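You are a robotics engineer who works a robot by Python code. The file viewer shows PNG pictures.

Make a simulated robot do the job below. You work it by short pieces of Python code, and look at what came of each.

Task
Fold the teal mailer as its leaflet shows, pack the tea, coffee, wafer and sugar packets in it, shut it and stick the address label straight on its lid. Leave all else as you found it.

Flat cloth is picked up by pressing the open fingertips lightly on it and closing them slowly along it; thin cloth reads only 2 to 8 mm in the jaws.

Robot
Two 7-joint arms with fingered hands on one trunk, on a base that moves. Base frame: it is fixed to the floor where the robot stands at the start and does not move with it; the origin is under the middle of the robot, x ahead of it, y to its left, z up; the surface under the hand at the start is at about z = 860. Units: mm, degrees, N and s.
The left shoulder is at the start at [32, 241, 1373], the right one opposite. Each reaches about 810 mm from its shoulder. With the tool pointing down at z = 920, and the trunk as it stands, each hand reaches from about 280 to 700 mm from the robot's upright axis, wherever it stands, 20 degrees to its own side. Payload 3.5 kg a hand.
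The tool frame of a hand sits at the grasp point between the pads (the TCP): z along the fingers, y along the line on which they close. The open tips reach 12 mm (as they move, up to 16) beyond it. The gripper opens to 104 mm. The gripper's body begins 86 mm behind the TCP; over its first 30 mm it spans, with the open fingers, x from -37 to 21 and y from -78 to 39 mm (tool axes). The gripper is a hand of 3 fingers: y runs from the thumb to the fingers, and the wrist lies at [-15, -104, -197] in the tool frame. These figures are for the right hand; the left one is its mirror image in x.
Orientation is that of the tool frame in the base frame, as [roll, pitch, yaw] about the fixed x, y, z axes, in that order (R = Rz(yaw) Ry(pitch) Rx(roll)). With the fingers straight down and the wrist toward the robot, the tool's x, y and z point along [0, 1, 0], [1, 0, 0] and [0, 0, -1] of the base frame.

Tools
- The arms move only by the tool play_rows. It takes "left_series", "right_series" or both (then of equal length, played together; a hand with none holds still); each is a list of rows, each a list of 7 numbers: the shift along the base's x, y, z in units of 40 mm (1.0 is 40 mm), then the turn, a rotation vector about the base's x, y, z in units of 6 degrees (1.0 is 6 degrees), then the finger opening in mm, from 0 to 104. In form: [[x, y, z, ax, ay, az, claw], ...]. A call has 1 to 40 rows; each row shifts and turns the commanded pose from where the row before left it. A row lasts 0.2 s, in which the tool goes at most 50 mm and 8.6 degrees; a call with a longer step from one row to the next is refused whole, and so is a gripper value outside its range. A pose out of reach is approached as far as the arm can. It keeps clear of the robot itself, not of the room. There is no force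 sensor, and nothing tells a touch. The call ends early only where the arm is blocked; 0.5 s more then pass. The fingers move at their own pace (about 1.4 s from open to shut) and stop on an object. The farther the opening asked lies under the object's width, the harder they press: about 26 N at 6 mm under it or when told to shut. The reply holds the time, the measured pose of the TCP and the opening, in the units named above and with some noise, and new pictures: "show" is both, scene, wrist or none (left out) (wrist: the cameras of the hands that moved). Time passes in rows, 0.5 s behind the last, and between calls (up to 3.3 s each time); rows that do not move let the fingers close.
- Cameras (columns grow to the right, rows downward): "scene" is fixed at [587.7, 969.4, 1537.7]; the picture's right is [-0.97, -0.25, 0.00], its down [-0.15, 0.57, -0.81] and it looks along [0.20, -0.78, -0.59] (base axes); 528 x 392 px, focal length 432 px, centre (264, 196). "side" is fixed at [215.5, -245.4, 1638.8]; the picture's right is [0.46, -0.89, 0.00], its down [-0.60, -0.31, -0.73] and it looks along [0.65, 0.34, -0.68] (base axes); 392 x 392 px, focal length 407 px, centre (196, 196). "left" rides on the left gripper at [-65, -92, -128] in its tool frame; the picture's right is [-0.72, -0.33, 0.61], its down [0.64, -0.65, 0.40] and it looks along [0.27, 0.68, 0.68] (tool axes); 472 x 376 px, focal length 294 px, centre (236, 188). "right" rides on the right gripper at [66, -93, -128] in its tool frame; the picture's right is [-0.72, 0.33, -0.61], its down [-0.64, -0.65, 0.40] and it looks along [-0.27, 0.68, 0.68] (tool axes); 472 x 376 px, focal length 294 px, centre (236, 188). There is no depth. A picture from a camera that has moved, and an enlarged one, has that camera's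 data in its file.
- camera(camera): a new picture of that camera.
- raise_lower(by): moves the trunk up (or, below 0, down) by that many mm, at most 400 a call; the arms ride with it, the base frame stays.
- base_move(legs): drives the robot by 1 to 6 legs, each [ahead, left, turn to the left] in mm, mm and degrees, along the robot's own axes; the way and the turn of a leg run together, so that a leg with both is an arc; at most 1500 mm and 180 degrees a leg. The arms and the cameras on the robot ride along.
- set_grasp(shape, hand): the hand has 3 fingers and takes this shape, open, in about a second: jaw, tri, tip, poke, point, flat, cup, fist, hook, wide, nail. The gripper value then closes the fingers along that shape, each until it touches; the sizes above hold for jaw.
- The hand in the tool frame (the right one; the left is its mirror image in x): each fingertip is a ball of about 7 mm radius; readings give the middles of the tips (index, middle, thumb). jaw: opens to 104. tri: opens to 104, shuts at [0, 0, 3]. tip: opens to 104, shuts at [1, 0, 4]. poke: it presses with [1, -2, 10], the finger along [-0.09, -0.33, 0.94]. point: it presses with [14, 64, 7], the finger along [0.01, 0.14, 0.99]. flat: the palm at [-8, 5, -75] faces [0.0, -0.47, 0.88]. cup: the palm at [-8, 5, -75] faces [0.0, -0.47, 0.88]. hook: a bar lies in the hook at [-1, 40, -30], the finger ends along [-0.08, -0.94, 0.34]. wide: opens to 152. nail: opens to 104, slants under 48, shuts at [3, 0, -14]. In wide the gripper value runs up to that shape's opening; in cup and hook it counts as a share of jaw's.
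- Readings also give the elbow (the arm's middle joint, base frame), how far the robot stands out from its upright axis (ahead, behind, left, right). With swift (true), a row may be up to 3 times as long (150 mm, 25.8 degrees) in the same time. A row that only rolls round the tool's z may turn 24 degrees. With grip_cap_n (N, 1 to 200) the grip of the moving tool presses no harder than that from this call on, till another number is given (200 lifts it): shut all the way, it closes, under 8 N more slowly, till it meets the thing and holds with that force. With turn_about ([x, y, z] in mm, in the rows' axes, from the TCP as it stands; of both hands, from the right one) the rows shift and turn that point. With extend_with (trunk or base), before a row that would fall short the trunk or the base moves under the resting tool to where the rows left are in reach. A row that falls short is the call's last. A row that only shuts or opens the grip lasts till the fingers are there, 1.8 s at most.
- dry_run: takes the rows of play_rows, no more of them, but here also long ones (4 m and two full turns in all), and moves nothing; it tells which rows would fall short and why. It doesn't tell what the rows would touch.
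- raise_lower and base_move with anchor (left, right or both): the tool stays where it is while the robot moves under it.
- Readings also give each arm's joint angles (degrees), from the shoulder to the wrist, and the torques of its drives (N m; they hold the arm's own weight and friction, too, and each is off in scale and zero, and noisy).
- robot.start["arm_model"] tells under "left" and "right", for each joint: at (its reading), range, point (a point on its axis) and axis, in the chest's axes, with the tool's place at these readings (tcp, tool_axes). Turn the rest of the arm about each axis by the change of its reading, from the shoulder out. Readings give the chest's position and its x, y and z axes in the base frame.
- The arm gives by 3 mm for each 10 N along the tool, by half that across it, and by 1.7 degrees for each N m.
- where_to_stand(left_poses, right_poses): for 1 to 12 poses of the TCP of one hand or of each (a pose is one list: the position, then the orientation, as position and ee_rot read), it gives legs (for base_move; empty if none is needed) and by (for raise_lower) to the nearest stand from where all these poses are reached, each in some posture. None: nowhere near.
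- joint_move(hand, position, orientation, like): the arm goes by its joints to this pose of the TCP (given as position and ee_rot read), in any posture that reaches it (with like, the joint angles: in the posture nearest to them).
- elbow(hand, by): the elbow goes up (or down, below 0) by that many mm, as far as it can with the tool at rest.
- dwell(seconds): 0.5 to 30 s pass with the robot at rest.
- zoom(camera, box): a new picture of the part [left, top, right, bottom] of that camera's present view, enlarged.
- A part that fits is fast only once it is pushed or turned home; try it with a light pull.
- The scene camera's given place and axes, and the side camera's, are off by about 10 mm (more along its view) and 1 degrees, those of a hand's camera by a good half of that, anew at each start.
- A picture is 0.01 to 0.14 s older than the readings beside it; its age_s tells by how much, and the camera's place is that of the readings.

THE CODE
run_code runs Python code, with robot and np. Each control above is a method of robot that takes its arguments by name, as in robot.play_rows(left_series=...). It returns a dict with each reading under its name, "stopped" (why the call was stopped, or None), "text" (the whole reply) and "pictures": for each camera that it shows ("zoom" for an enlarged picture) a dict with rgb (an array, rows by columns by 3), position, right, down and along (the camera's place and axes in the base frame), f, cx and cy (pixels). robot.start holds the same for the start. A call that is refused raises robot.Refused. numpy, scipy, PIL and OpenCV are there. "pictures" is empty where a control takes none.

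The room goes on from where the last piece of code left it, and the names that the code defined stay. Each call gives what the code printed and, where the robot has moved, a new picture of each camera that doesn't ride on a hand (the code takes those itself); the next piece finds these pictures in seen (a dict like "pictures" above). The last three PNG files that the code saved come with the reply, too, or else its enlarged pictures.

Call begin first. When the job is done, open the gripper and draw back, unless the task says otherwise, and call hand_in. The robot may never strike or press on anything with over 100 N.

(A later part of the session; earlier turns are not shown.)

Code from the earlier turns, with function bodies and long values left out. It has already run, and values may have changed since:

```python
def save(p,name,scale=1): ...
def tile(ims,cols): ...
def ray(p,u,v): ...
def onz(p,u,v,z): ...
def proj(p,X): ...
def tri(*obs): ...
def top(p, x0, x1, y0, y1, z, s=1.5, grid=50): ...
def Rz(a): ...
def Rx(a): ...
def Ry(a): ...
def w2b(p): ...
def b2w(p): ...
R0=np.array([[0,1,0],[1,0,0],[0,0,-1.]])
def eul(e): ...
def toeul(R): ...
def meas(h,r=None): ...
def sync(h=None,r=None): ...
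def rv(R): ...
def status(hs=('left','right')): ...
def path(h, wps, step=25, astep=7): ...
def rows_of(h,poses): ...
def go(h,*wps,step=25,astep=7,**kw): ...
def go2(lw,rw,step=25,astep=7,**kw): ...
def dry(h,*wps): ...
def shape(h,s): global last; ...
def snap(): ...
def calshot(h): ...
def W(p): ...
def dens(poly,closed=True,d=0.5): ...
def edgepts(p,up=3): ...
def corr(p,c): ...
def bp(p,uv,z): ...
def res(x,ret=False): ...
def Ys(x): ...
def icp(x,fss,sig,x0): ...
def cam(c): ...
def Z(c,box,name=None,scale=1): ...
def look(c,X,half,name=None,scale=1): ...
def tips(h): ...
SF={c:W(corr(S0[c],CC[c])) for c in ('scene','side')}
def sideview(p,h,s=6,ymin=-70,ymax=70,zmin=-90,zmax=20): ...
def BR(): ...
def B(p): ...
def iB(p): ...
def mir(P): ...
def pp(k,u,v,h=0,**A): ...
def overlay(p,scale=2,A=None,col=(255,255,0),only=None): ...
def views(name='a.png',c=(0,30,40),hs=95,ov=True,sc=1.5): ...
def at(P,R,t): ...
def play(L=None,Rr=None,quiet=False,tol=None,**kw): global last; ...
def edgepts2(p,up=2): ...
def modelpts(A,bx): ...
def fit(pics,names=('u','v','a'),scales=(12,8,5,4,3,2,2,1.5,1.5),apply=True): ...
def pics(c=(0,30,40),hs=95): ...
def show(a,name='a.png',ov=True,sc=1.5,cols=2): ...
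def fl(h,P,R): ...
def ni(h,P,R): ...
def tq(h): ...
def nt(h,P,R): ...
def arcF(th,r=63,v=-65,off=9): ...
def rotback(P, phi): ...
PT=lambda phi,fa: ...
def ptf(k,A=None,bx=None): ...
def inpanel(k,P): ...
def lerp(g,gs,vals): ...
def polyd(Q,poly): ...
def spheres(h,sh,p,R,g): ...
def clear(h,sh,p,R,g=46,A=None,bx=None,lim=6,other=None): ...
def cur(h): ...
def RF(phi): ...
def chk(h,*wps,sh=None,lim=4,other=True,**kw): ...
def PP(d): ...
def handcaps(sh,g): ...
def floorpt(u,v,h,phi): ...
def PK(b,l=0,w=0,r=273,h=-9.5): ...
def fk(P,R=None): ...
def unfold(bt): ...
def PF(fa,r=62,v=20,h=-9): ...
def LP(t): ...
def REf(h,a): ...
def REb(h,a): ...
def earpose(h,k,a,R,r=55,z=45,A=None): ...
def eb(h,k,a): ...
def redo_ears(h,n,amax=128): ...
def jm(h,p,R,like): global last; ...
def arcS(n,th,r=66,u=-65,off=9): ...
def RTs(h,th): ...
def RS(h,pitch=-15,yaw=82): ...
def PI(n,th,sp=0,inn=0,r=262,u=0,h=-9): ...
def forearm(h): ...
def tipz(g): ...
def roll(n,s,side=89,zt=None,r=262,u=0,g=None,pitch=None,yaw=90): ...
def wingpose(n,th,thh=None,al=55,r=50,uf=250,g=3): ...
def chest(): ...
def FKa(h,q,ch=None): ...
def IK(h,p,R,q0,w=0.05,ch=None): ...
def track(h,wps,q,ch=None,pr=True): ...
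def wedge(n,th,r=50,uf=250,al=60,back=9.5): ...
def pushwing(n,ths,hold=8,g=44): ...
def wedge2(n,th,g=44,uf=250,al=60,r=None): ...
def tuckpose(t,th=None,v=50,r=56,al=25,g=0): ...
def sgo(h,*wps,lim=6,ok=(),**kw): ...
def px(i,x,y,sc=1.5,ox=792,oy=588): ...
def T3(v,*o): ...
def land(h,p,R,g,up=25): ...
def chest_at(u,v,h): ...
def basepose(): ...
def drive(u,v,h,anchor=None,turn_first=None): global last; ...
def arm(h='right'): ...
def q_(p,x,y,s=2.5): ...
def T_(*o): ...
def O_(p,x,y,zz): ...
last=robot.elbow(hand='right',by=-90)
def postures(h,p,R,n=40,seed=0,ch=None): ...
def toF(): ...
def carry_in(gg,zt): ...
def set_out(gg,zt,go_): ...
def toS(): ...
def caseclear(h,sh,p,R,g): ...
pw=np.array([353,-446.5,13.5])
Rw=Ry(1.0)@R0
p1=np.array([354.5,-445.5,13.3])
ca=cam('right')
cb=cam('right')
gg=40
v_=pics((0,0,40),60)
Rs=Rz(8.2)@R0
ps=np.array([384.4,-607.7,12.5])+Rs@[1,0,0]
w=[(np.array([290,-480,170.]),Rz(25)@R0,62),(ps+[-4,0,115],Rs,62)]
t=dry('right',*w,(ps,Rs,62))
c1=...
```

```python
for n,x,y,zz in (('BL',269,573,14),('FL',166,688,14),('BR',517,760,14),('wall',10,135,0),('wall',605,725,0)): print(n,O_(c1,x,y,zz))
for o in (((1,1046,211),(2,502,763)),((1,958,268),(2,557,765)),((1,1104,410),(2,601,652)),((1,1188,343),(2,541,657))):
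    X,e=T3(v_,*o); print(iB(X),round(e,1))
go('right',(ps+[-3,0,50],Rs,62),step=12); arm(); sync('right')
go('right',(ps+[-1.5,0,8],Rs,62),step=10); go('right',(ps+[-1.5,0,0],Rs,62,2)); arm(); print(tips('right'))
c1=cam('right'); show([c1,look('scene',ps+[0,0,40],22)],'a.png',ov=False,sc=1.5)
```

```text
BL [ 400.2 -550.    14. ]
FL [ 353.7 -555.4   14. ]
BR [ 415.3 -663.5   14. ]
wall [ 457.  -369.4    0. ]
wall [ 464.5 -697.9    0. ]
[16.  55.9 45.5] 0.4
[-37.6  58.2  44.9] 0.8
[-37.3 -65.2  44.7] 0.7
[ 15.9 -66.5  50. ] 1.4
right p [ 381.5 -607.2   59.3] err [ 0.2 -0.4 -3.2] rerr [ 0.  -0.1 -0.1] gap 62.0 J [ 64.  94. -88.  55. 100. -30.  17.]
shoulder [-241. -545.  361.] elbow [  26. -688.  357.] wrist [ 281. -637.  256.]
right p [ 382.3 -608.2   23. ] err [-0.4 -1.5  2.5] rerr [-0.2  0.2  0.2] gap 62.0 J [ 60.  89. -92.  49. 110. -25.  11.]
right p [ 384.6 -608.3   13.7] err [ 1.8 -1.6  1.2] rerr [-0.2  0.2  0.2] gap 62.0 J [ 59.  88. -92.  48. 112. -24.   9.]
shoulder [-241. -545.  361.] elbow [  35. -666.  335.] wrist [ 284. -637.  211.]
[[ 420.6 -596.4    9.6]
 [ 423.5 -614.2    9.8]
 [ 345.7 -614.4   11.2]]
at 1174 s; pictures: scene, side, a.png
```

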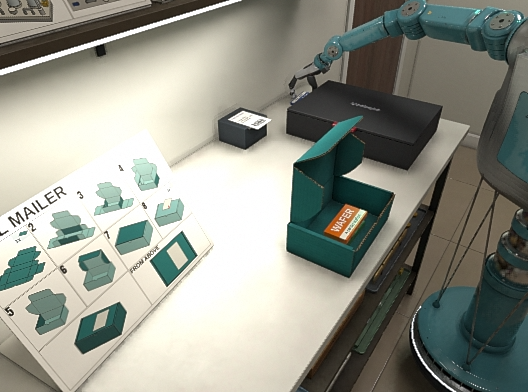

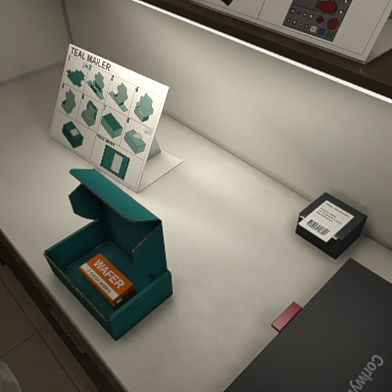

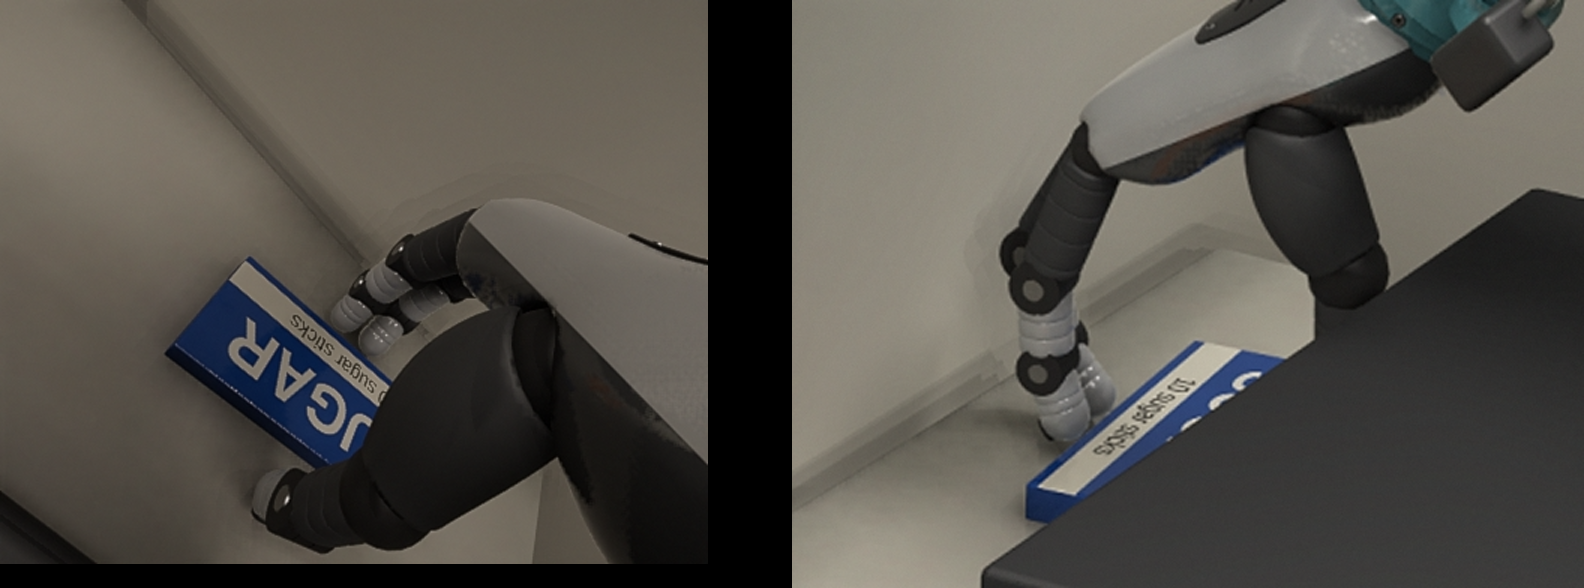

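```python
p1=ps+[-2,0,-1.8]; gg=32
go('right',(p1,Rs,62),(p1,Rs,gg,1),(p1,Rs,gg,2),grip_cap_n=12); zg=meas('right')[0][2]
ca=cam('right')
go('right',(p1+[-2,0,15],Rs,gg),(p1+[-10,0,55],Rs,gg),step=8)
cb=cam('right'); show([ca,cb,look('scene',ps+[0,0,50],22)],'a.png',ov=False)
```

```text
right p [ 384.3 -607.4   12.6] err [ 2.  -0.7  1.9] rerr [-0.2  0.1  0.2] gap 42.5 J [ 58.  88. -92.  48. 112. -24.   9.]
right p [ 372.7 -608.1   69.2] err [ 0.4 -1.4  3.5] rerr [-0.2  0.2  0.2] gap 42.3 J [ 62.  97. -86.  60.  96. -31.  21.]
at 1178 s; pictures: scene, side, a.png
```

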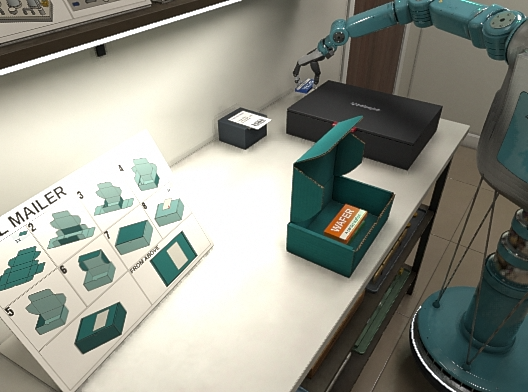

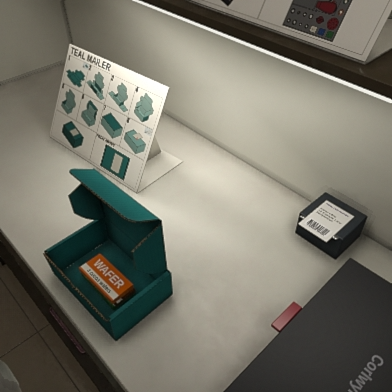

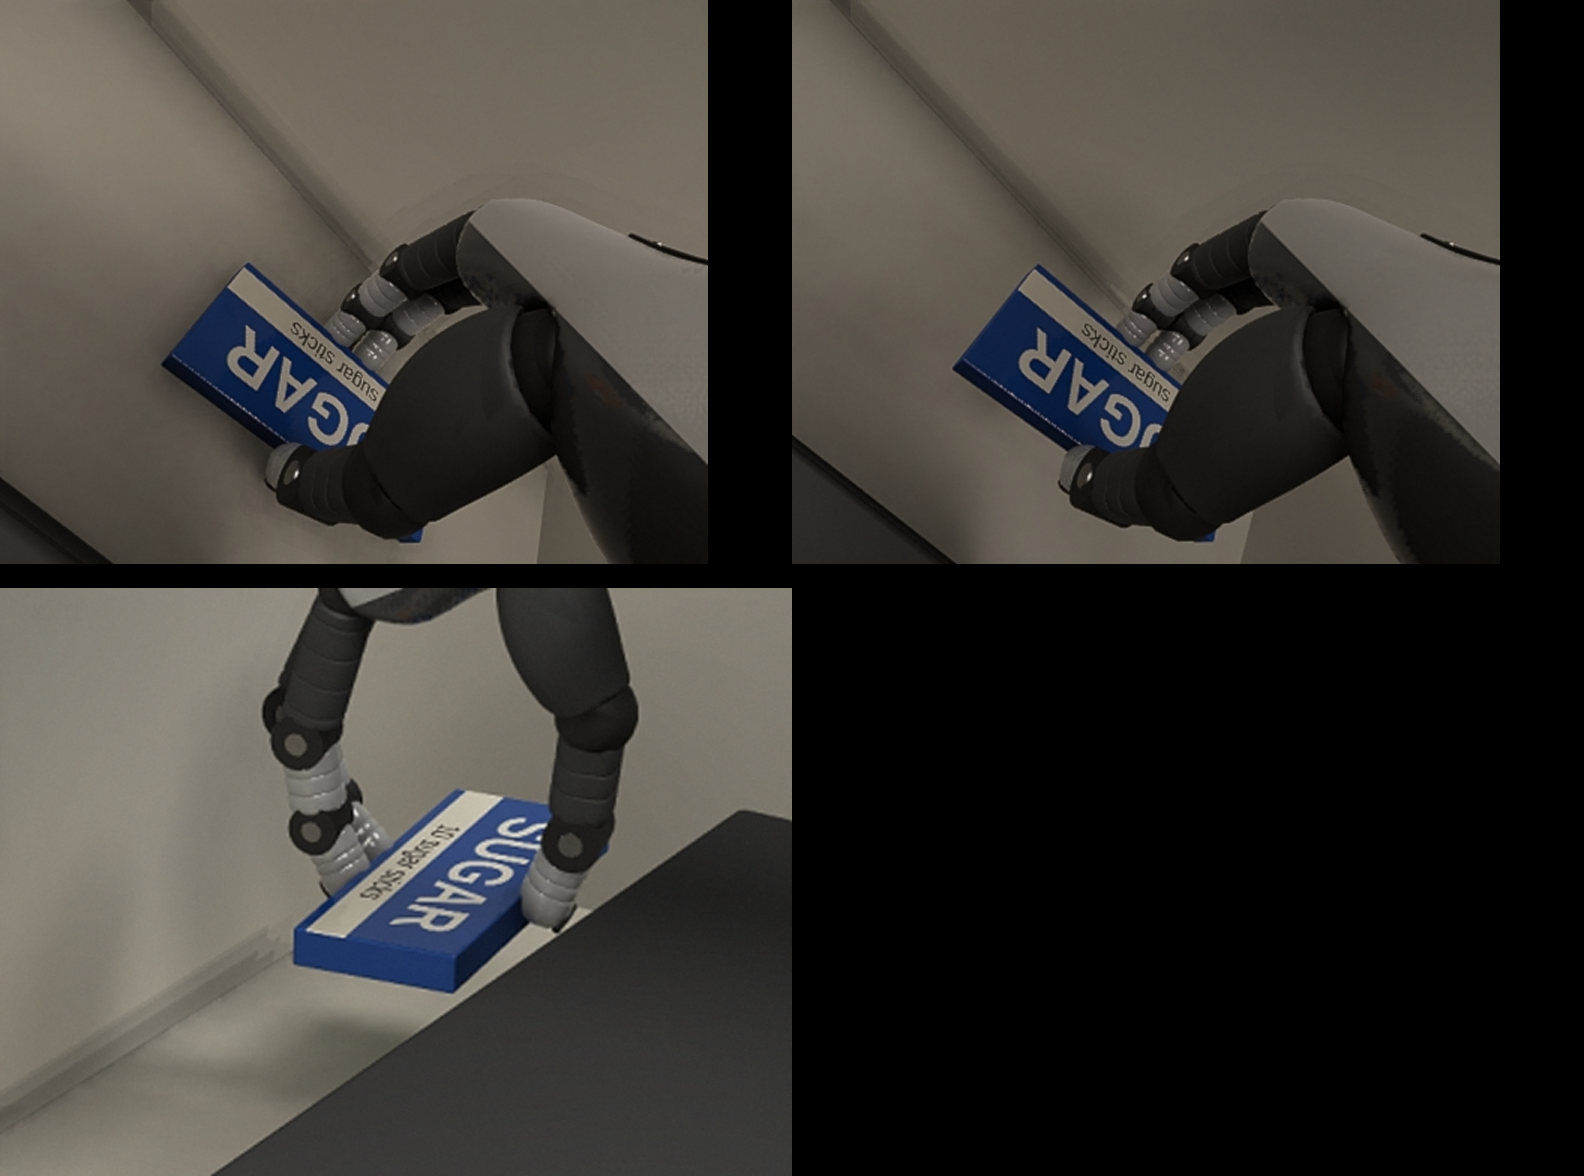

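```python
sync('right')
sgo('right',(np.array([365,-605,160.]),Rs,gg),(np.array([280,-450,170.]),Rz(30)@R0,gg),(np.array([200,-285,170.]),Rz(62)@R0,gg),step=18); arm()
drive(-597,-450,0); drive(-597,-70,0)
Rb=BR()@R0
carry_in(gg,59.5)
v_=pics((0,0,50),60); show(v_,'a.png',ov=False)
```

```text
right p [ 199.4 -284.2  166.7] err [-0.6  0.8 -3.3] rerr [-0.1  0.2 -0.1] gap 42.3 J [ 71.  83. -62.  94.  81. -57.  11.]
shoulder [-244. -545.  365.] elbow [  45. -636.  350.] wrist [ 163. -383.  364.]
base [-595.1 -449.6   -1.1] stopped None L [-205.7 -121.4  250.2] R [-101.7 -956.4  166.4]
base [-598.   -65.4   -0.3] stopped None L [-212.2  267.   250.2] R [ -94.4 -565.6  167. ]
right p [-109.4   -5.2   92.9] err [-2.3  0.6 -1.6] rerr [0.1 0.2 0.2] gap 29.3 J [ 76.   4. -82.  94.  34. -92.  80.]
right p [-106.    -7.6   66.6] err [ 0.2 -1.8 -0.9] rerr [0.1 0.2 0.2] gap 29.3 J [ 74.   4. -84.  92.  31. -88.  80.]
at 1200 s; pictures: scene, side, a.png
```

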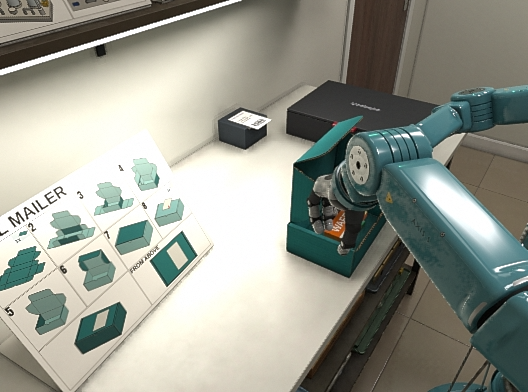

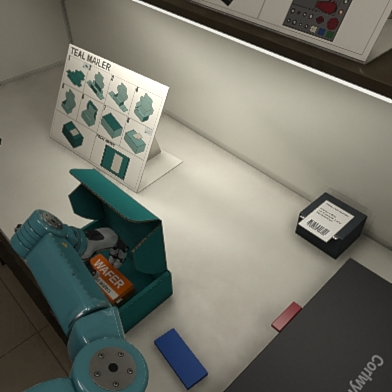

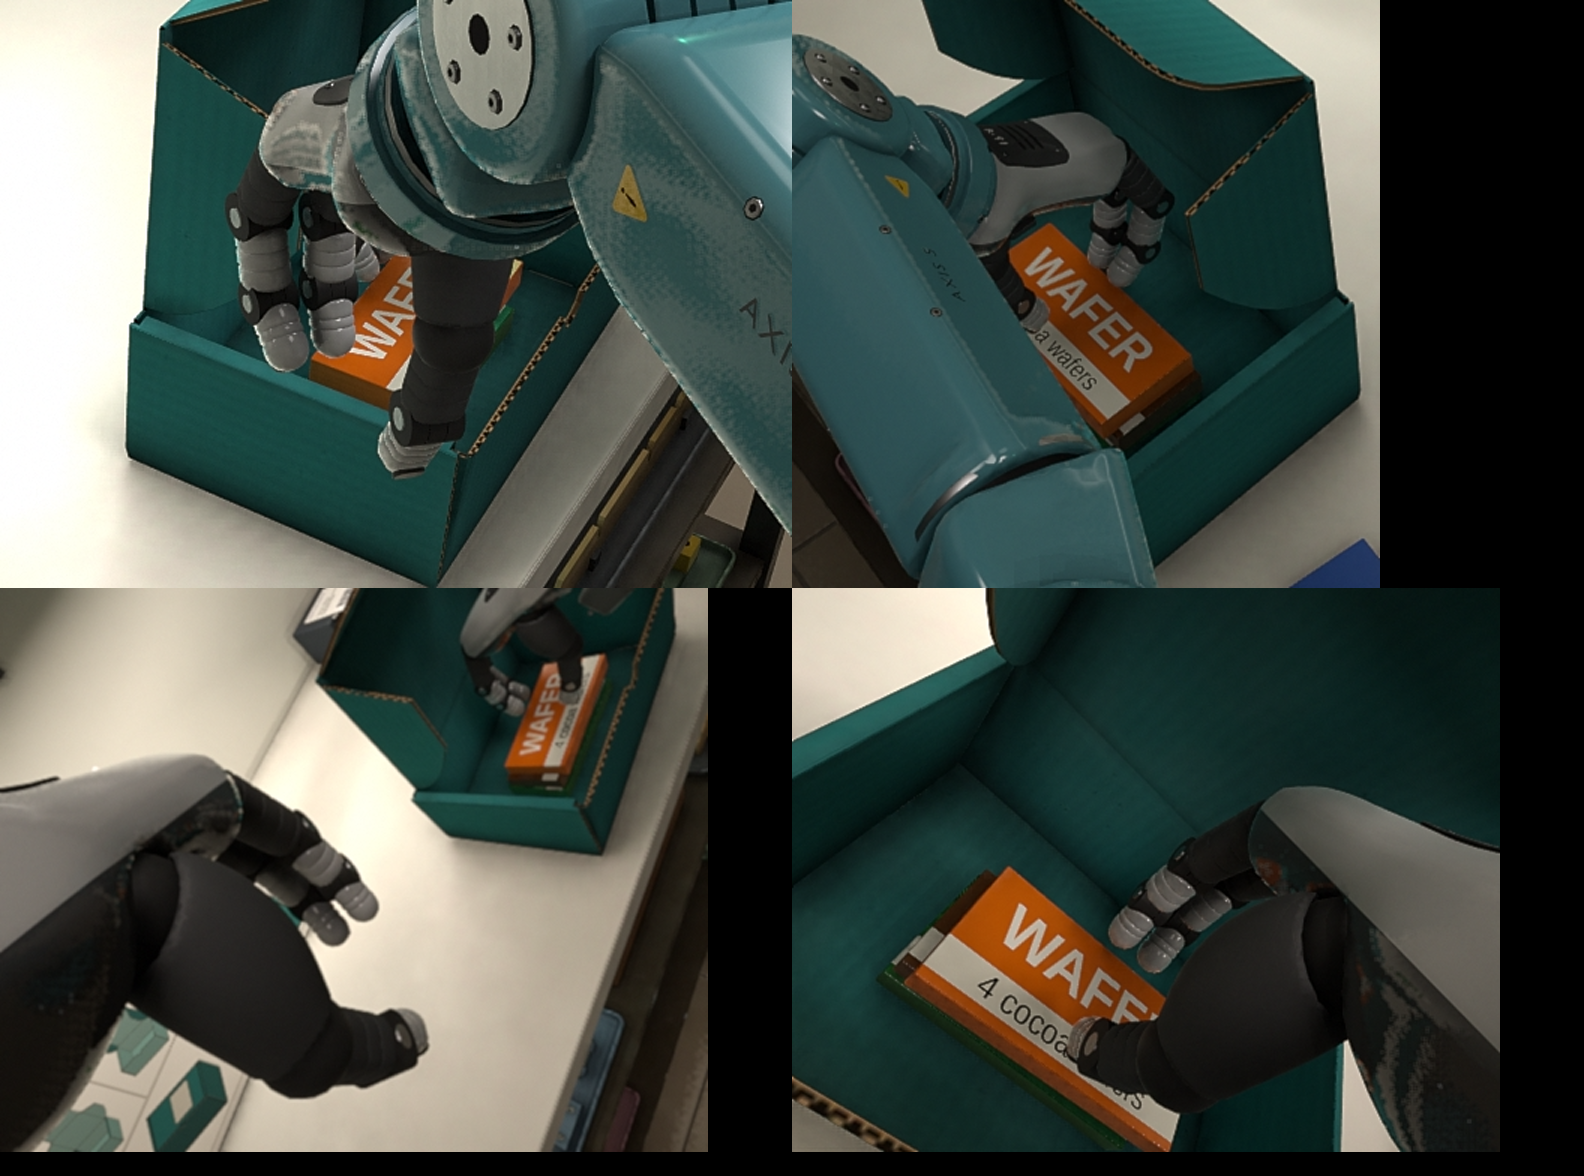

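```python
sgo('right',(B([-16,0,110]),Rb,40),(B([-72,0,114]),Rb,45),(B([-72,-190,118]),Rb,50),(np.array([-110,-290,140.]),Rb,66),grip_cap_n=200)
X=onz(SF['side'],181,358,8); print(X)
su_=[look('scene',X,30),look('side',X,40),cam('right'),look('side',np.array([60,-400,60.]),120)]
show(su_,'a.png',ov=False)
```

```text
right p [-107.7 -290.8  138.4] err [ 2.3 -0.8 -1.6] rerr [0.1 0.3 0.2] gap 66.1 J [ 75.  57. -71. 123.  49. -78.  60.]
[ -97.2 -245.4    8. ]
at 1205 s; pictures: scene, side, a.png
```

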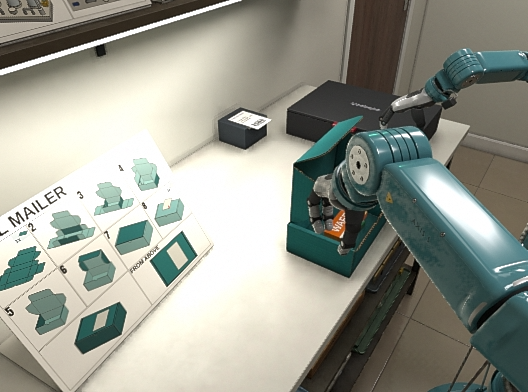

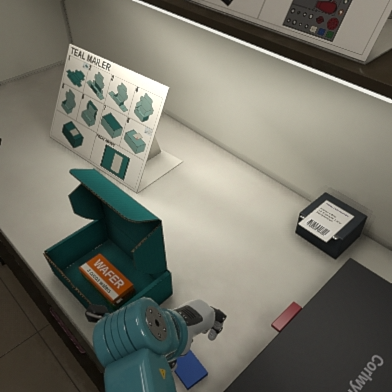

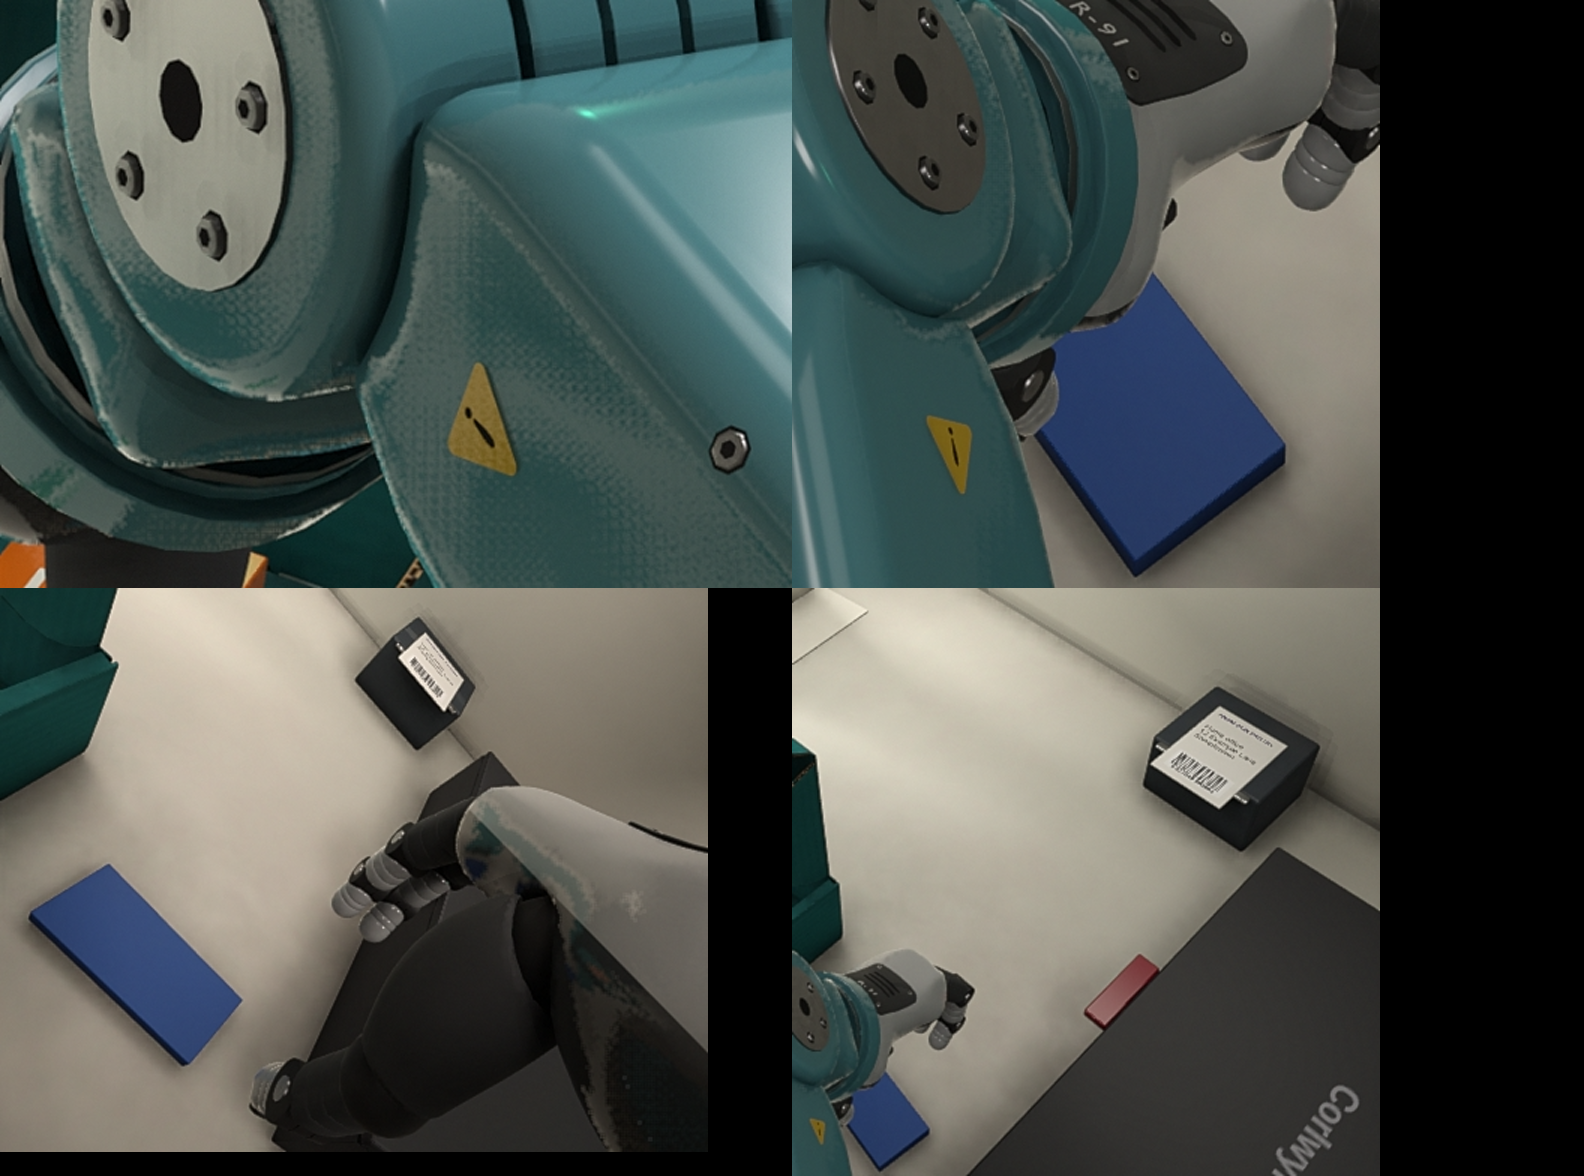

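```python
cs=[onz(su_[2],*px(2,x,y),13) for x,y in ((109,863),(30,913),(190,1061),(242,1000))]
print(np.array(cs).round(1), T3(su_,(1,1285,446),(2,242,1000)), T3(su_,(1,1134,561),(2,190,1061)))
cen=np.mean(cs,0); d=(cs[0]+cs[1]-cs[2]-cs[3])/2; yw=np.degrees(np.arctan2(d[1],d[0]))-90; print(cen,yw,np.linalg.norm(d),np.linalg.norm(cs[0]-cs[1]),np.linalg.norm(cs[3]-cs[2]))
Rs=Rz(yw)@Ry(-1)@R0; ps=np.r_[cen[:2],10.5]+Rs@[1,0,0]
print(clear('right','jaw',ps,Rs,66,lim=30))
sync('right'); land('right',ps,Rs,66,up=30); print(tips('right'))
c1=cam('right'); show([c1,look('side',ps,40)],'a.png',ov=False)
```

```text
[[ -68.6 -186.8   13. ]
 [-116.6 -183.1   13. ]
 [-124.5 -295.7   13. ]
 [ -79.2 -300.2   13. ]] (array([ -77.5, -301.2,    9.1]), np.float64(0.1234376112786724)) (array([-124. , -296.9,    8.2]), np.float64(0.871411949846357))
[ -97.2 -241.4   13. ] -4.667553236277783 113.39613461575632 48.05867241197177 45.503182915436376
{'middletip/table': 1, 'thumbtip/table': 1, 'index/table': 13, 'indextip/table': 1, 'middle/table': 13, 'thumb/table': 17}
right p [ -97.8 -239.7   12.1] err [-0.6  0.7  1.6] rerr [ 0.   0.3 -0.1] gap 66.7 J [ 63.  42. -80. 111.  26. -77.  78.]
[[ -57.3 -236.7    8.6]
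 [ -58.7 -254.4    9. ]
 [-138.3 -236.     8.8]]
at 1208 s; pictures: scene, side, a.png
```

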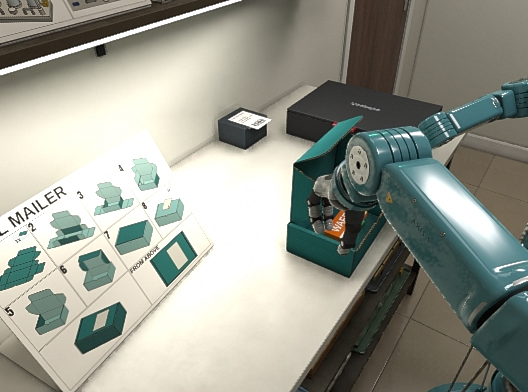

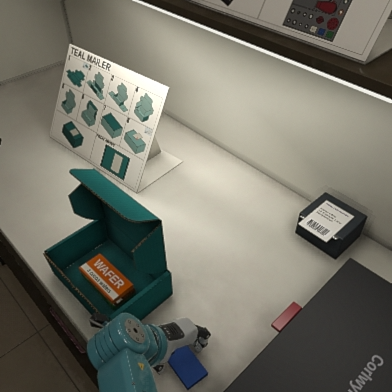

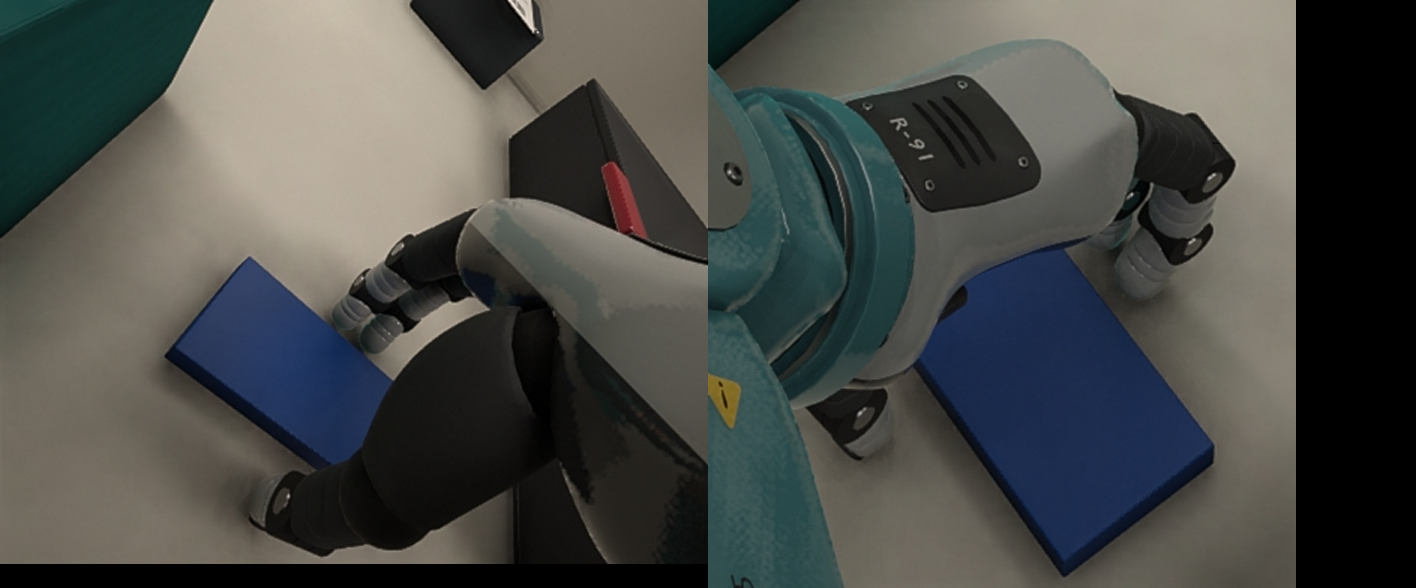

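```python
p1=ps+[0.5,-0.5,-3.0]; gg=34
go('right',(p1,Rs,66,3)); print(tips('right'))
go('right',(p1,Rs,gg,1),(p1,Rs,gg,2),grip_cap_n=9); zg=meas('right')[0][2]; print(tips('right'),last['right_fingertips'])
Xs=lambda: meas('right')[0]+meas('right')[1]@[20,-15,5]
ca=look('right',Xs(),70)
go('right',(p1+[0,0,22],Rs,gg),step=6)
cb=look('right',Xs(),70)
go('right',(p1+[0,0,22],Rs,gg,30)); print(last['right_fingertips'])
cc_=look('right',Xs(),70)
show([ca,cb,cc_,look('side',ps,40)],'a.png',ov=False)
```

```text
right p [ -95.  -240.8   12. ] err [1.7 0.1 4.5] rerr [ 0.1  0.3 -0.1] gap 67.1 J [ 63.  42. -80. 111.  26. -76.  78.]
[[ -54.5 -237.8    8.5]
 [ -55.9 -255.4    8.9]
 [-137.9 -237.6    8. ]]
right p [ -96.  -239.7   12.1] err [0.7 1.2 4.6] rerr [ 0.1  0.3 -0.1] gap 42.5 J [ 63.  42. -80. 111.  26. -76.  78.]
[[ -70.7 -235.5    8.3]
 [ -72.5 -252.7    8.7]
 [-131.4 -236.9    7.6]] [[6.3, 24.8, 4.1], [-11.0, 24.4, 3.7], [-0.2, -35.6, 4.1]]
right p [ -94.8 -242.2   29.6] err [ 1.8 -1.3  0.1] rerr [-0.  -0.3 -0.2] gap 40.0 J [ 66.  43. -80. 113.  28. -78.  78.]
right p [ -94.7 -242.2   30.5] err [ 1.9 -1.3  1. ] rerr [-0.  -0.3 -0.2] gap 40.6 J [ 66.  43. -80. 113.  28. -78.  78.]
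[[6.3, 24.8, 4.1], [-11.0, 24.4, 3.7], [-1.0, -32.5, 3.1]]
at 1217 s; pictures: scene, side, a.png
```

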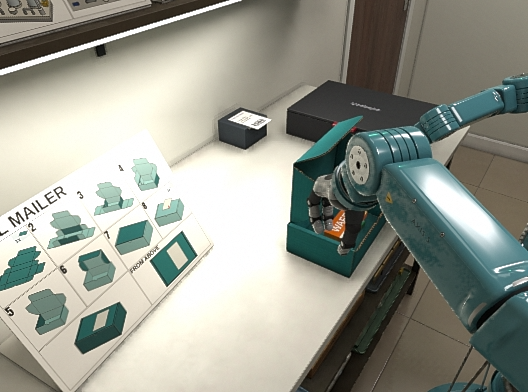

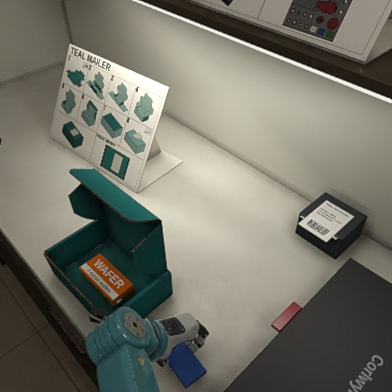

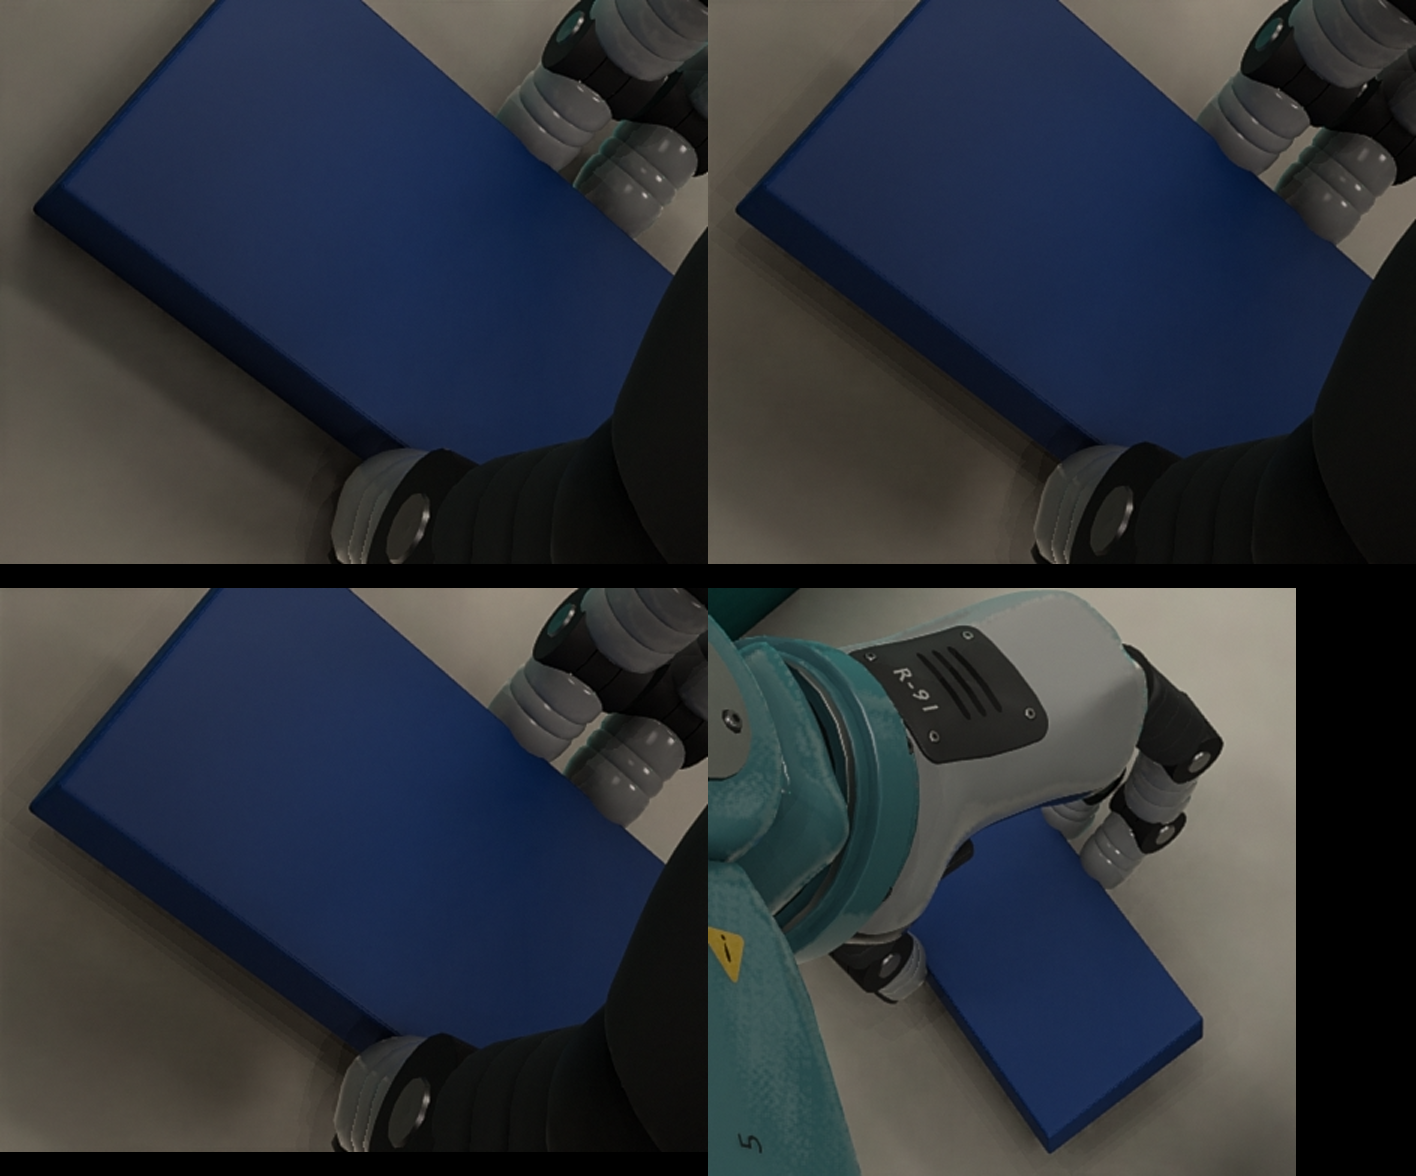

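```python
Rb=BR()@Ry(-1)@R0
w=[(p1+[0,0,20],Rs,gg),(B([-50,-225,103]),Rb,gg),(B([-70,-185,103]),Rb,gg),(B([-70,-10,103]),Rb,gg),(B([-14,-3,103]),Rb,gg),(B([-9,-3,66]),Rb,gg)]
print(dry('right',*w),chk('right',*w,lim=6))
go('right',(p1+[0,0,3.5],Rs,gg,4),quiet=True)
go('right',(p1+[0,0,3.5],Rs,58,2),quiet=True)
go('right',(p1+[-3,0,1.5],Rs,58,2))
go('right',(p1+[-3,0,1.5],Rs,gg,1),(p1+[-3,0,1.5],Rs,gg,2),grip_cap_n=9); print(last['right_fingertips'])
if 38<last['right_finger_gap']<47:
    go('right',(p1+[-3,0,10],Rs,gg),*w,step=22,grip_cap_n=6)
    print(last['right_fingertips'])
    c1=cam('right')
    if last['right_finger_gap']>37: go('right',(B([-9,-3,57.5]),Rb,gg,3))
    v_=pics((0,0,50),60); show([c1,v_[1],v_[2],v_[3]],'a.png',ov=False)
```

```text
every row is in reach
right fingertips at the last pose, as now bent (base frame): [[625.0, 170.0, 924.0], [620.0, 154.0, 924.0], [568.0, 182.0, 924.0]] {}
right p [ -97.6 -240.9   12.4] err [2.  0.  3.4] rerr [ 0.1 -0.3 -0.2] gap 57.0 J [ 64.  43. -81. 112.  26. -77.  79.]
right p [ -99.  -238.8   11.8] err [0.6 2.1 2.8] rerr [ 0.1 -0.  -0. ] gap 44.1 J [ 64.  43. -81. 112.  26. -77.  79.]
[[5.5, 28.4, 4.2], [-9.9, 28.6, 4.3], [-0.1, -30.1, 3.1]]
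right p [-108.2   -9.7   66.6] err [ 1.7 -0.7  0.6] rerr [-0.1 -0.3 -0.4] gap 43.5 J [ 73.   5. -84.  94.  29. -90.  81.]
[[5.5, 28.4, 4.2], [-9.9, 28.6, 4.3], [-0.1, -30.1, 3.1]]
right p [-108.2  -10.3   60. ] err [ 1.7 -1.3  2.5] rerr [-0.1 -0.3 -0.4] gap 43.5 J [ 72.   5. -84.  93.  28. -89.  81.]
at 1228 s; pictures: scene, side, a.png
```

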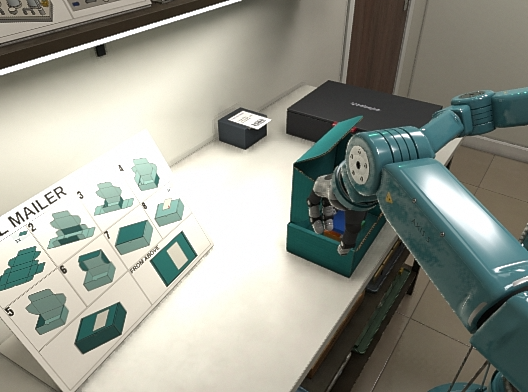

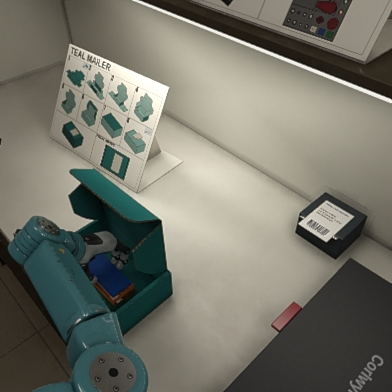

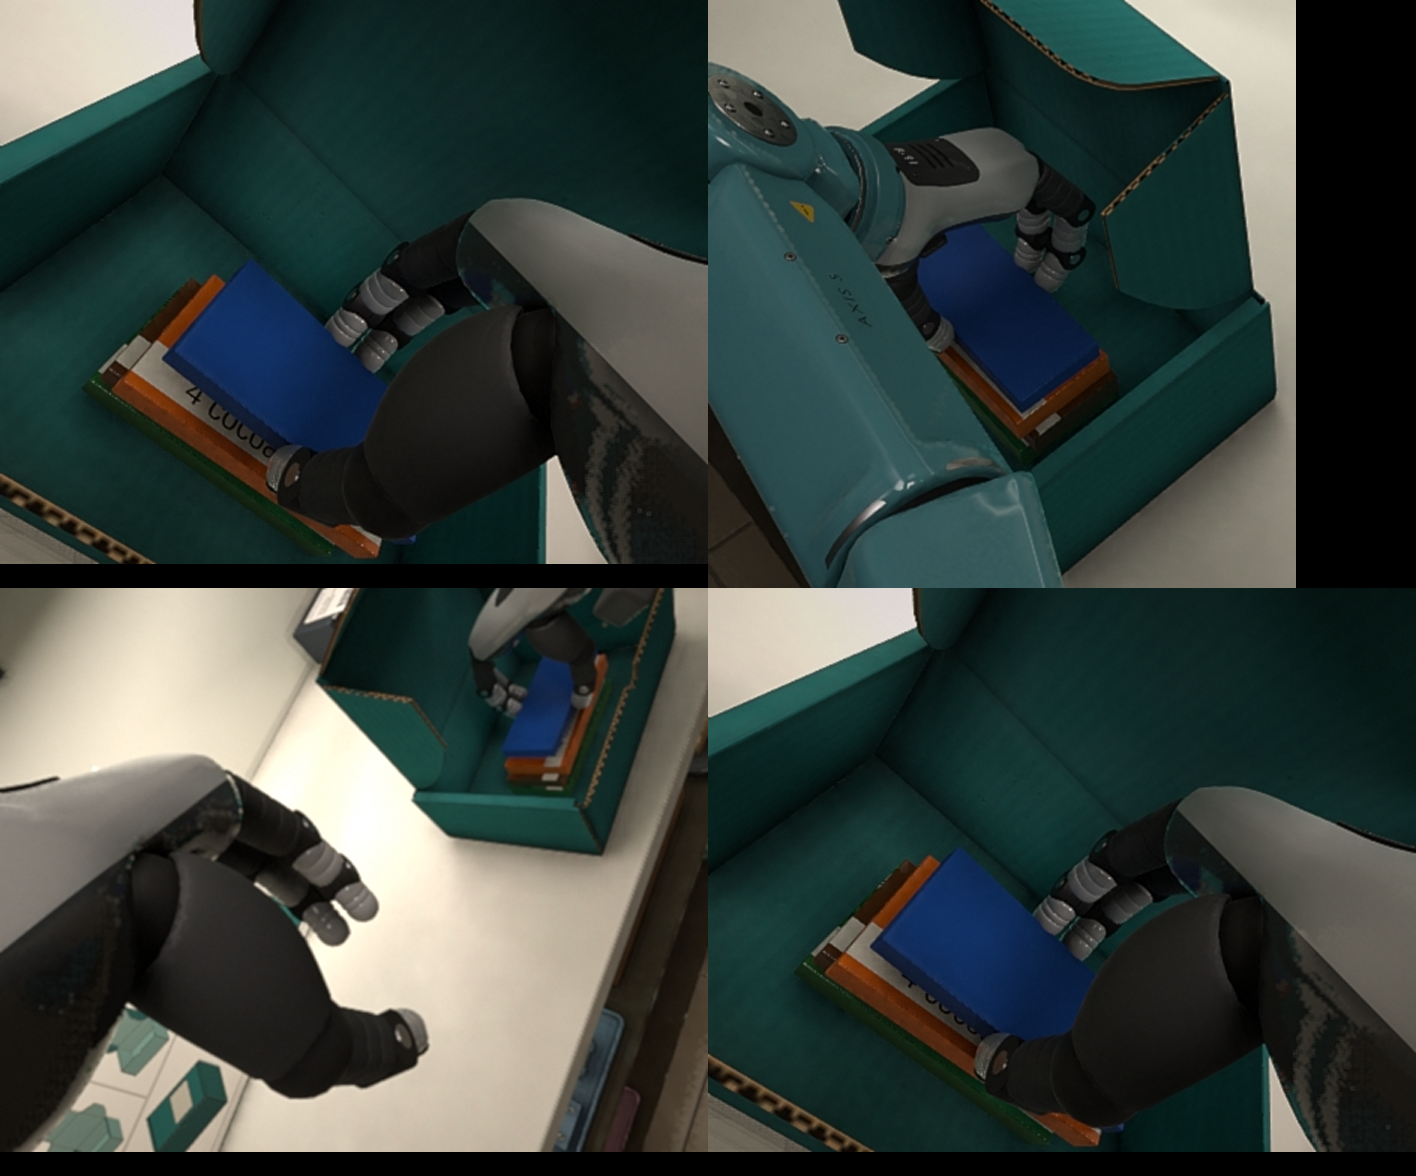

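```python
go('right',(B([-9,-3,58.5]),Rb,gg),(B([-9,-3,58.5]),Rb,58,3),grip_cap_n=200)
sgo('right',(B([-9,-3,85]),Rb,58),(B([-18,0,112]),Rb,52),(B([-72,0,114]),Rb,45),(B([-72,-190,118]),Rb,50),(np.array([-130,-260,150.]),Rb,66))
sgo('left',(np.array([-160,400,170.]),Rz(-30)@R0,60))
v_=pics((0,0,70),80); fit(v_,('u','v','a','back','lid','tuck','wingL','wingR','front')); show(v_,'a.png',ov=False)
```

```text
right p [-108.2  -10.3   60.1] err [ 1.7 -1.3  1.6] rerr [-0.1 -0.3 -0.4] gap 56.8 J [ 72.   5. -84.  93.  28. -89.  81.]
right p [-129.6 -257.8  151.4] err [0.4 2.2 1.4] rerr [ 0.  -0.2 -0.4] gap 64.8 J [ 75.  53. -69. 128.  46. -86.  67.]
left p [-159.8  401.4  168.8] err [ 0.2  1.4 -1.2] rerr [-0.3 -0.1  0. ] gap 58.7 J [ 39.  95. -37. 100. 111. -52. -29.]
fit {'u': -100.6, 'v': -5.9, 'a': 3.8, 'back': 90.8, 'lid': -0.3, 'tuck': 57.1, 'wingL': 89.5, 'wingR': 93.3, 'front': 87.8} [(727, 1198), (430, 738), (91, 261), (148, 148)]
at 1235 s; pictures: scene, side, a.png
```

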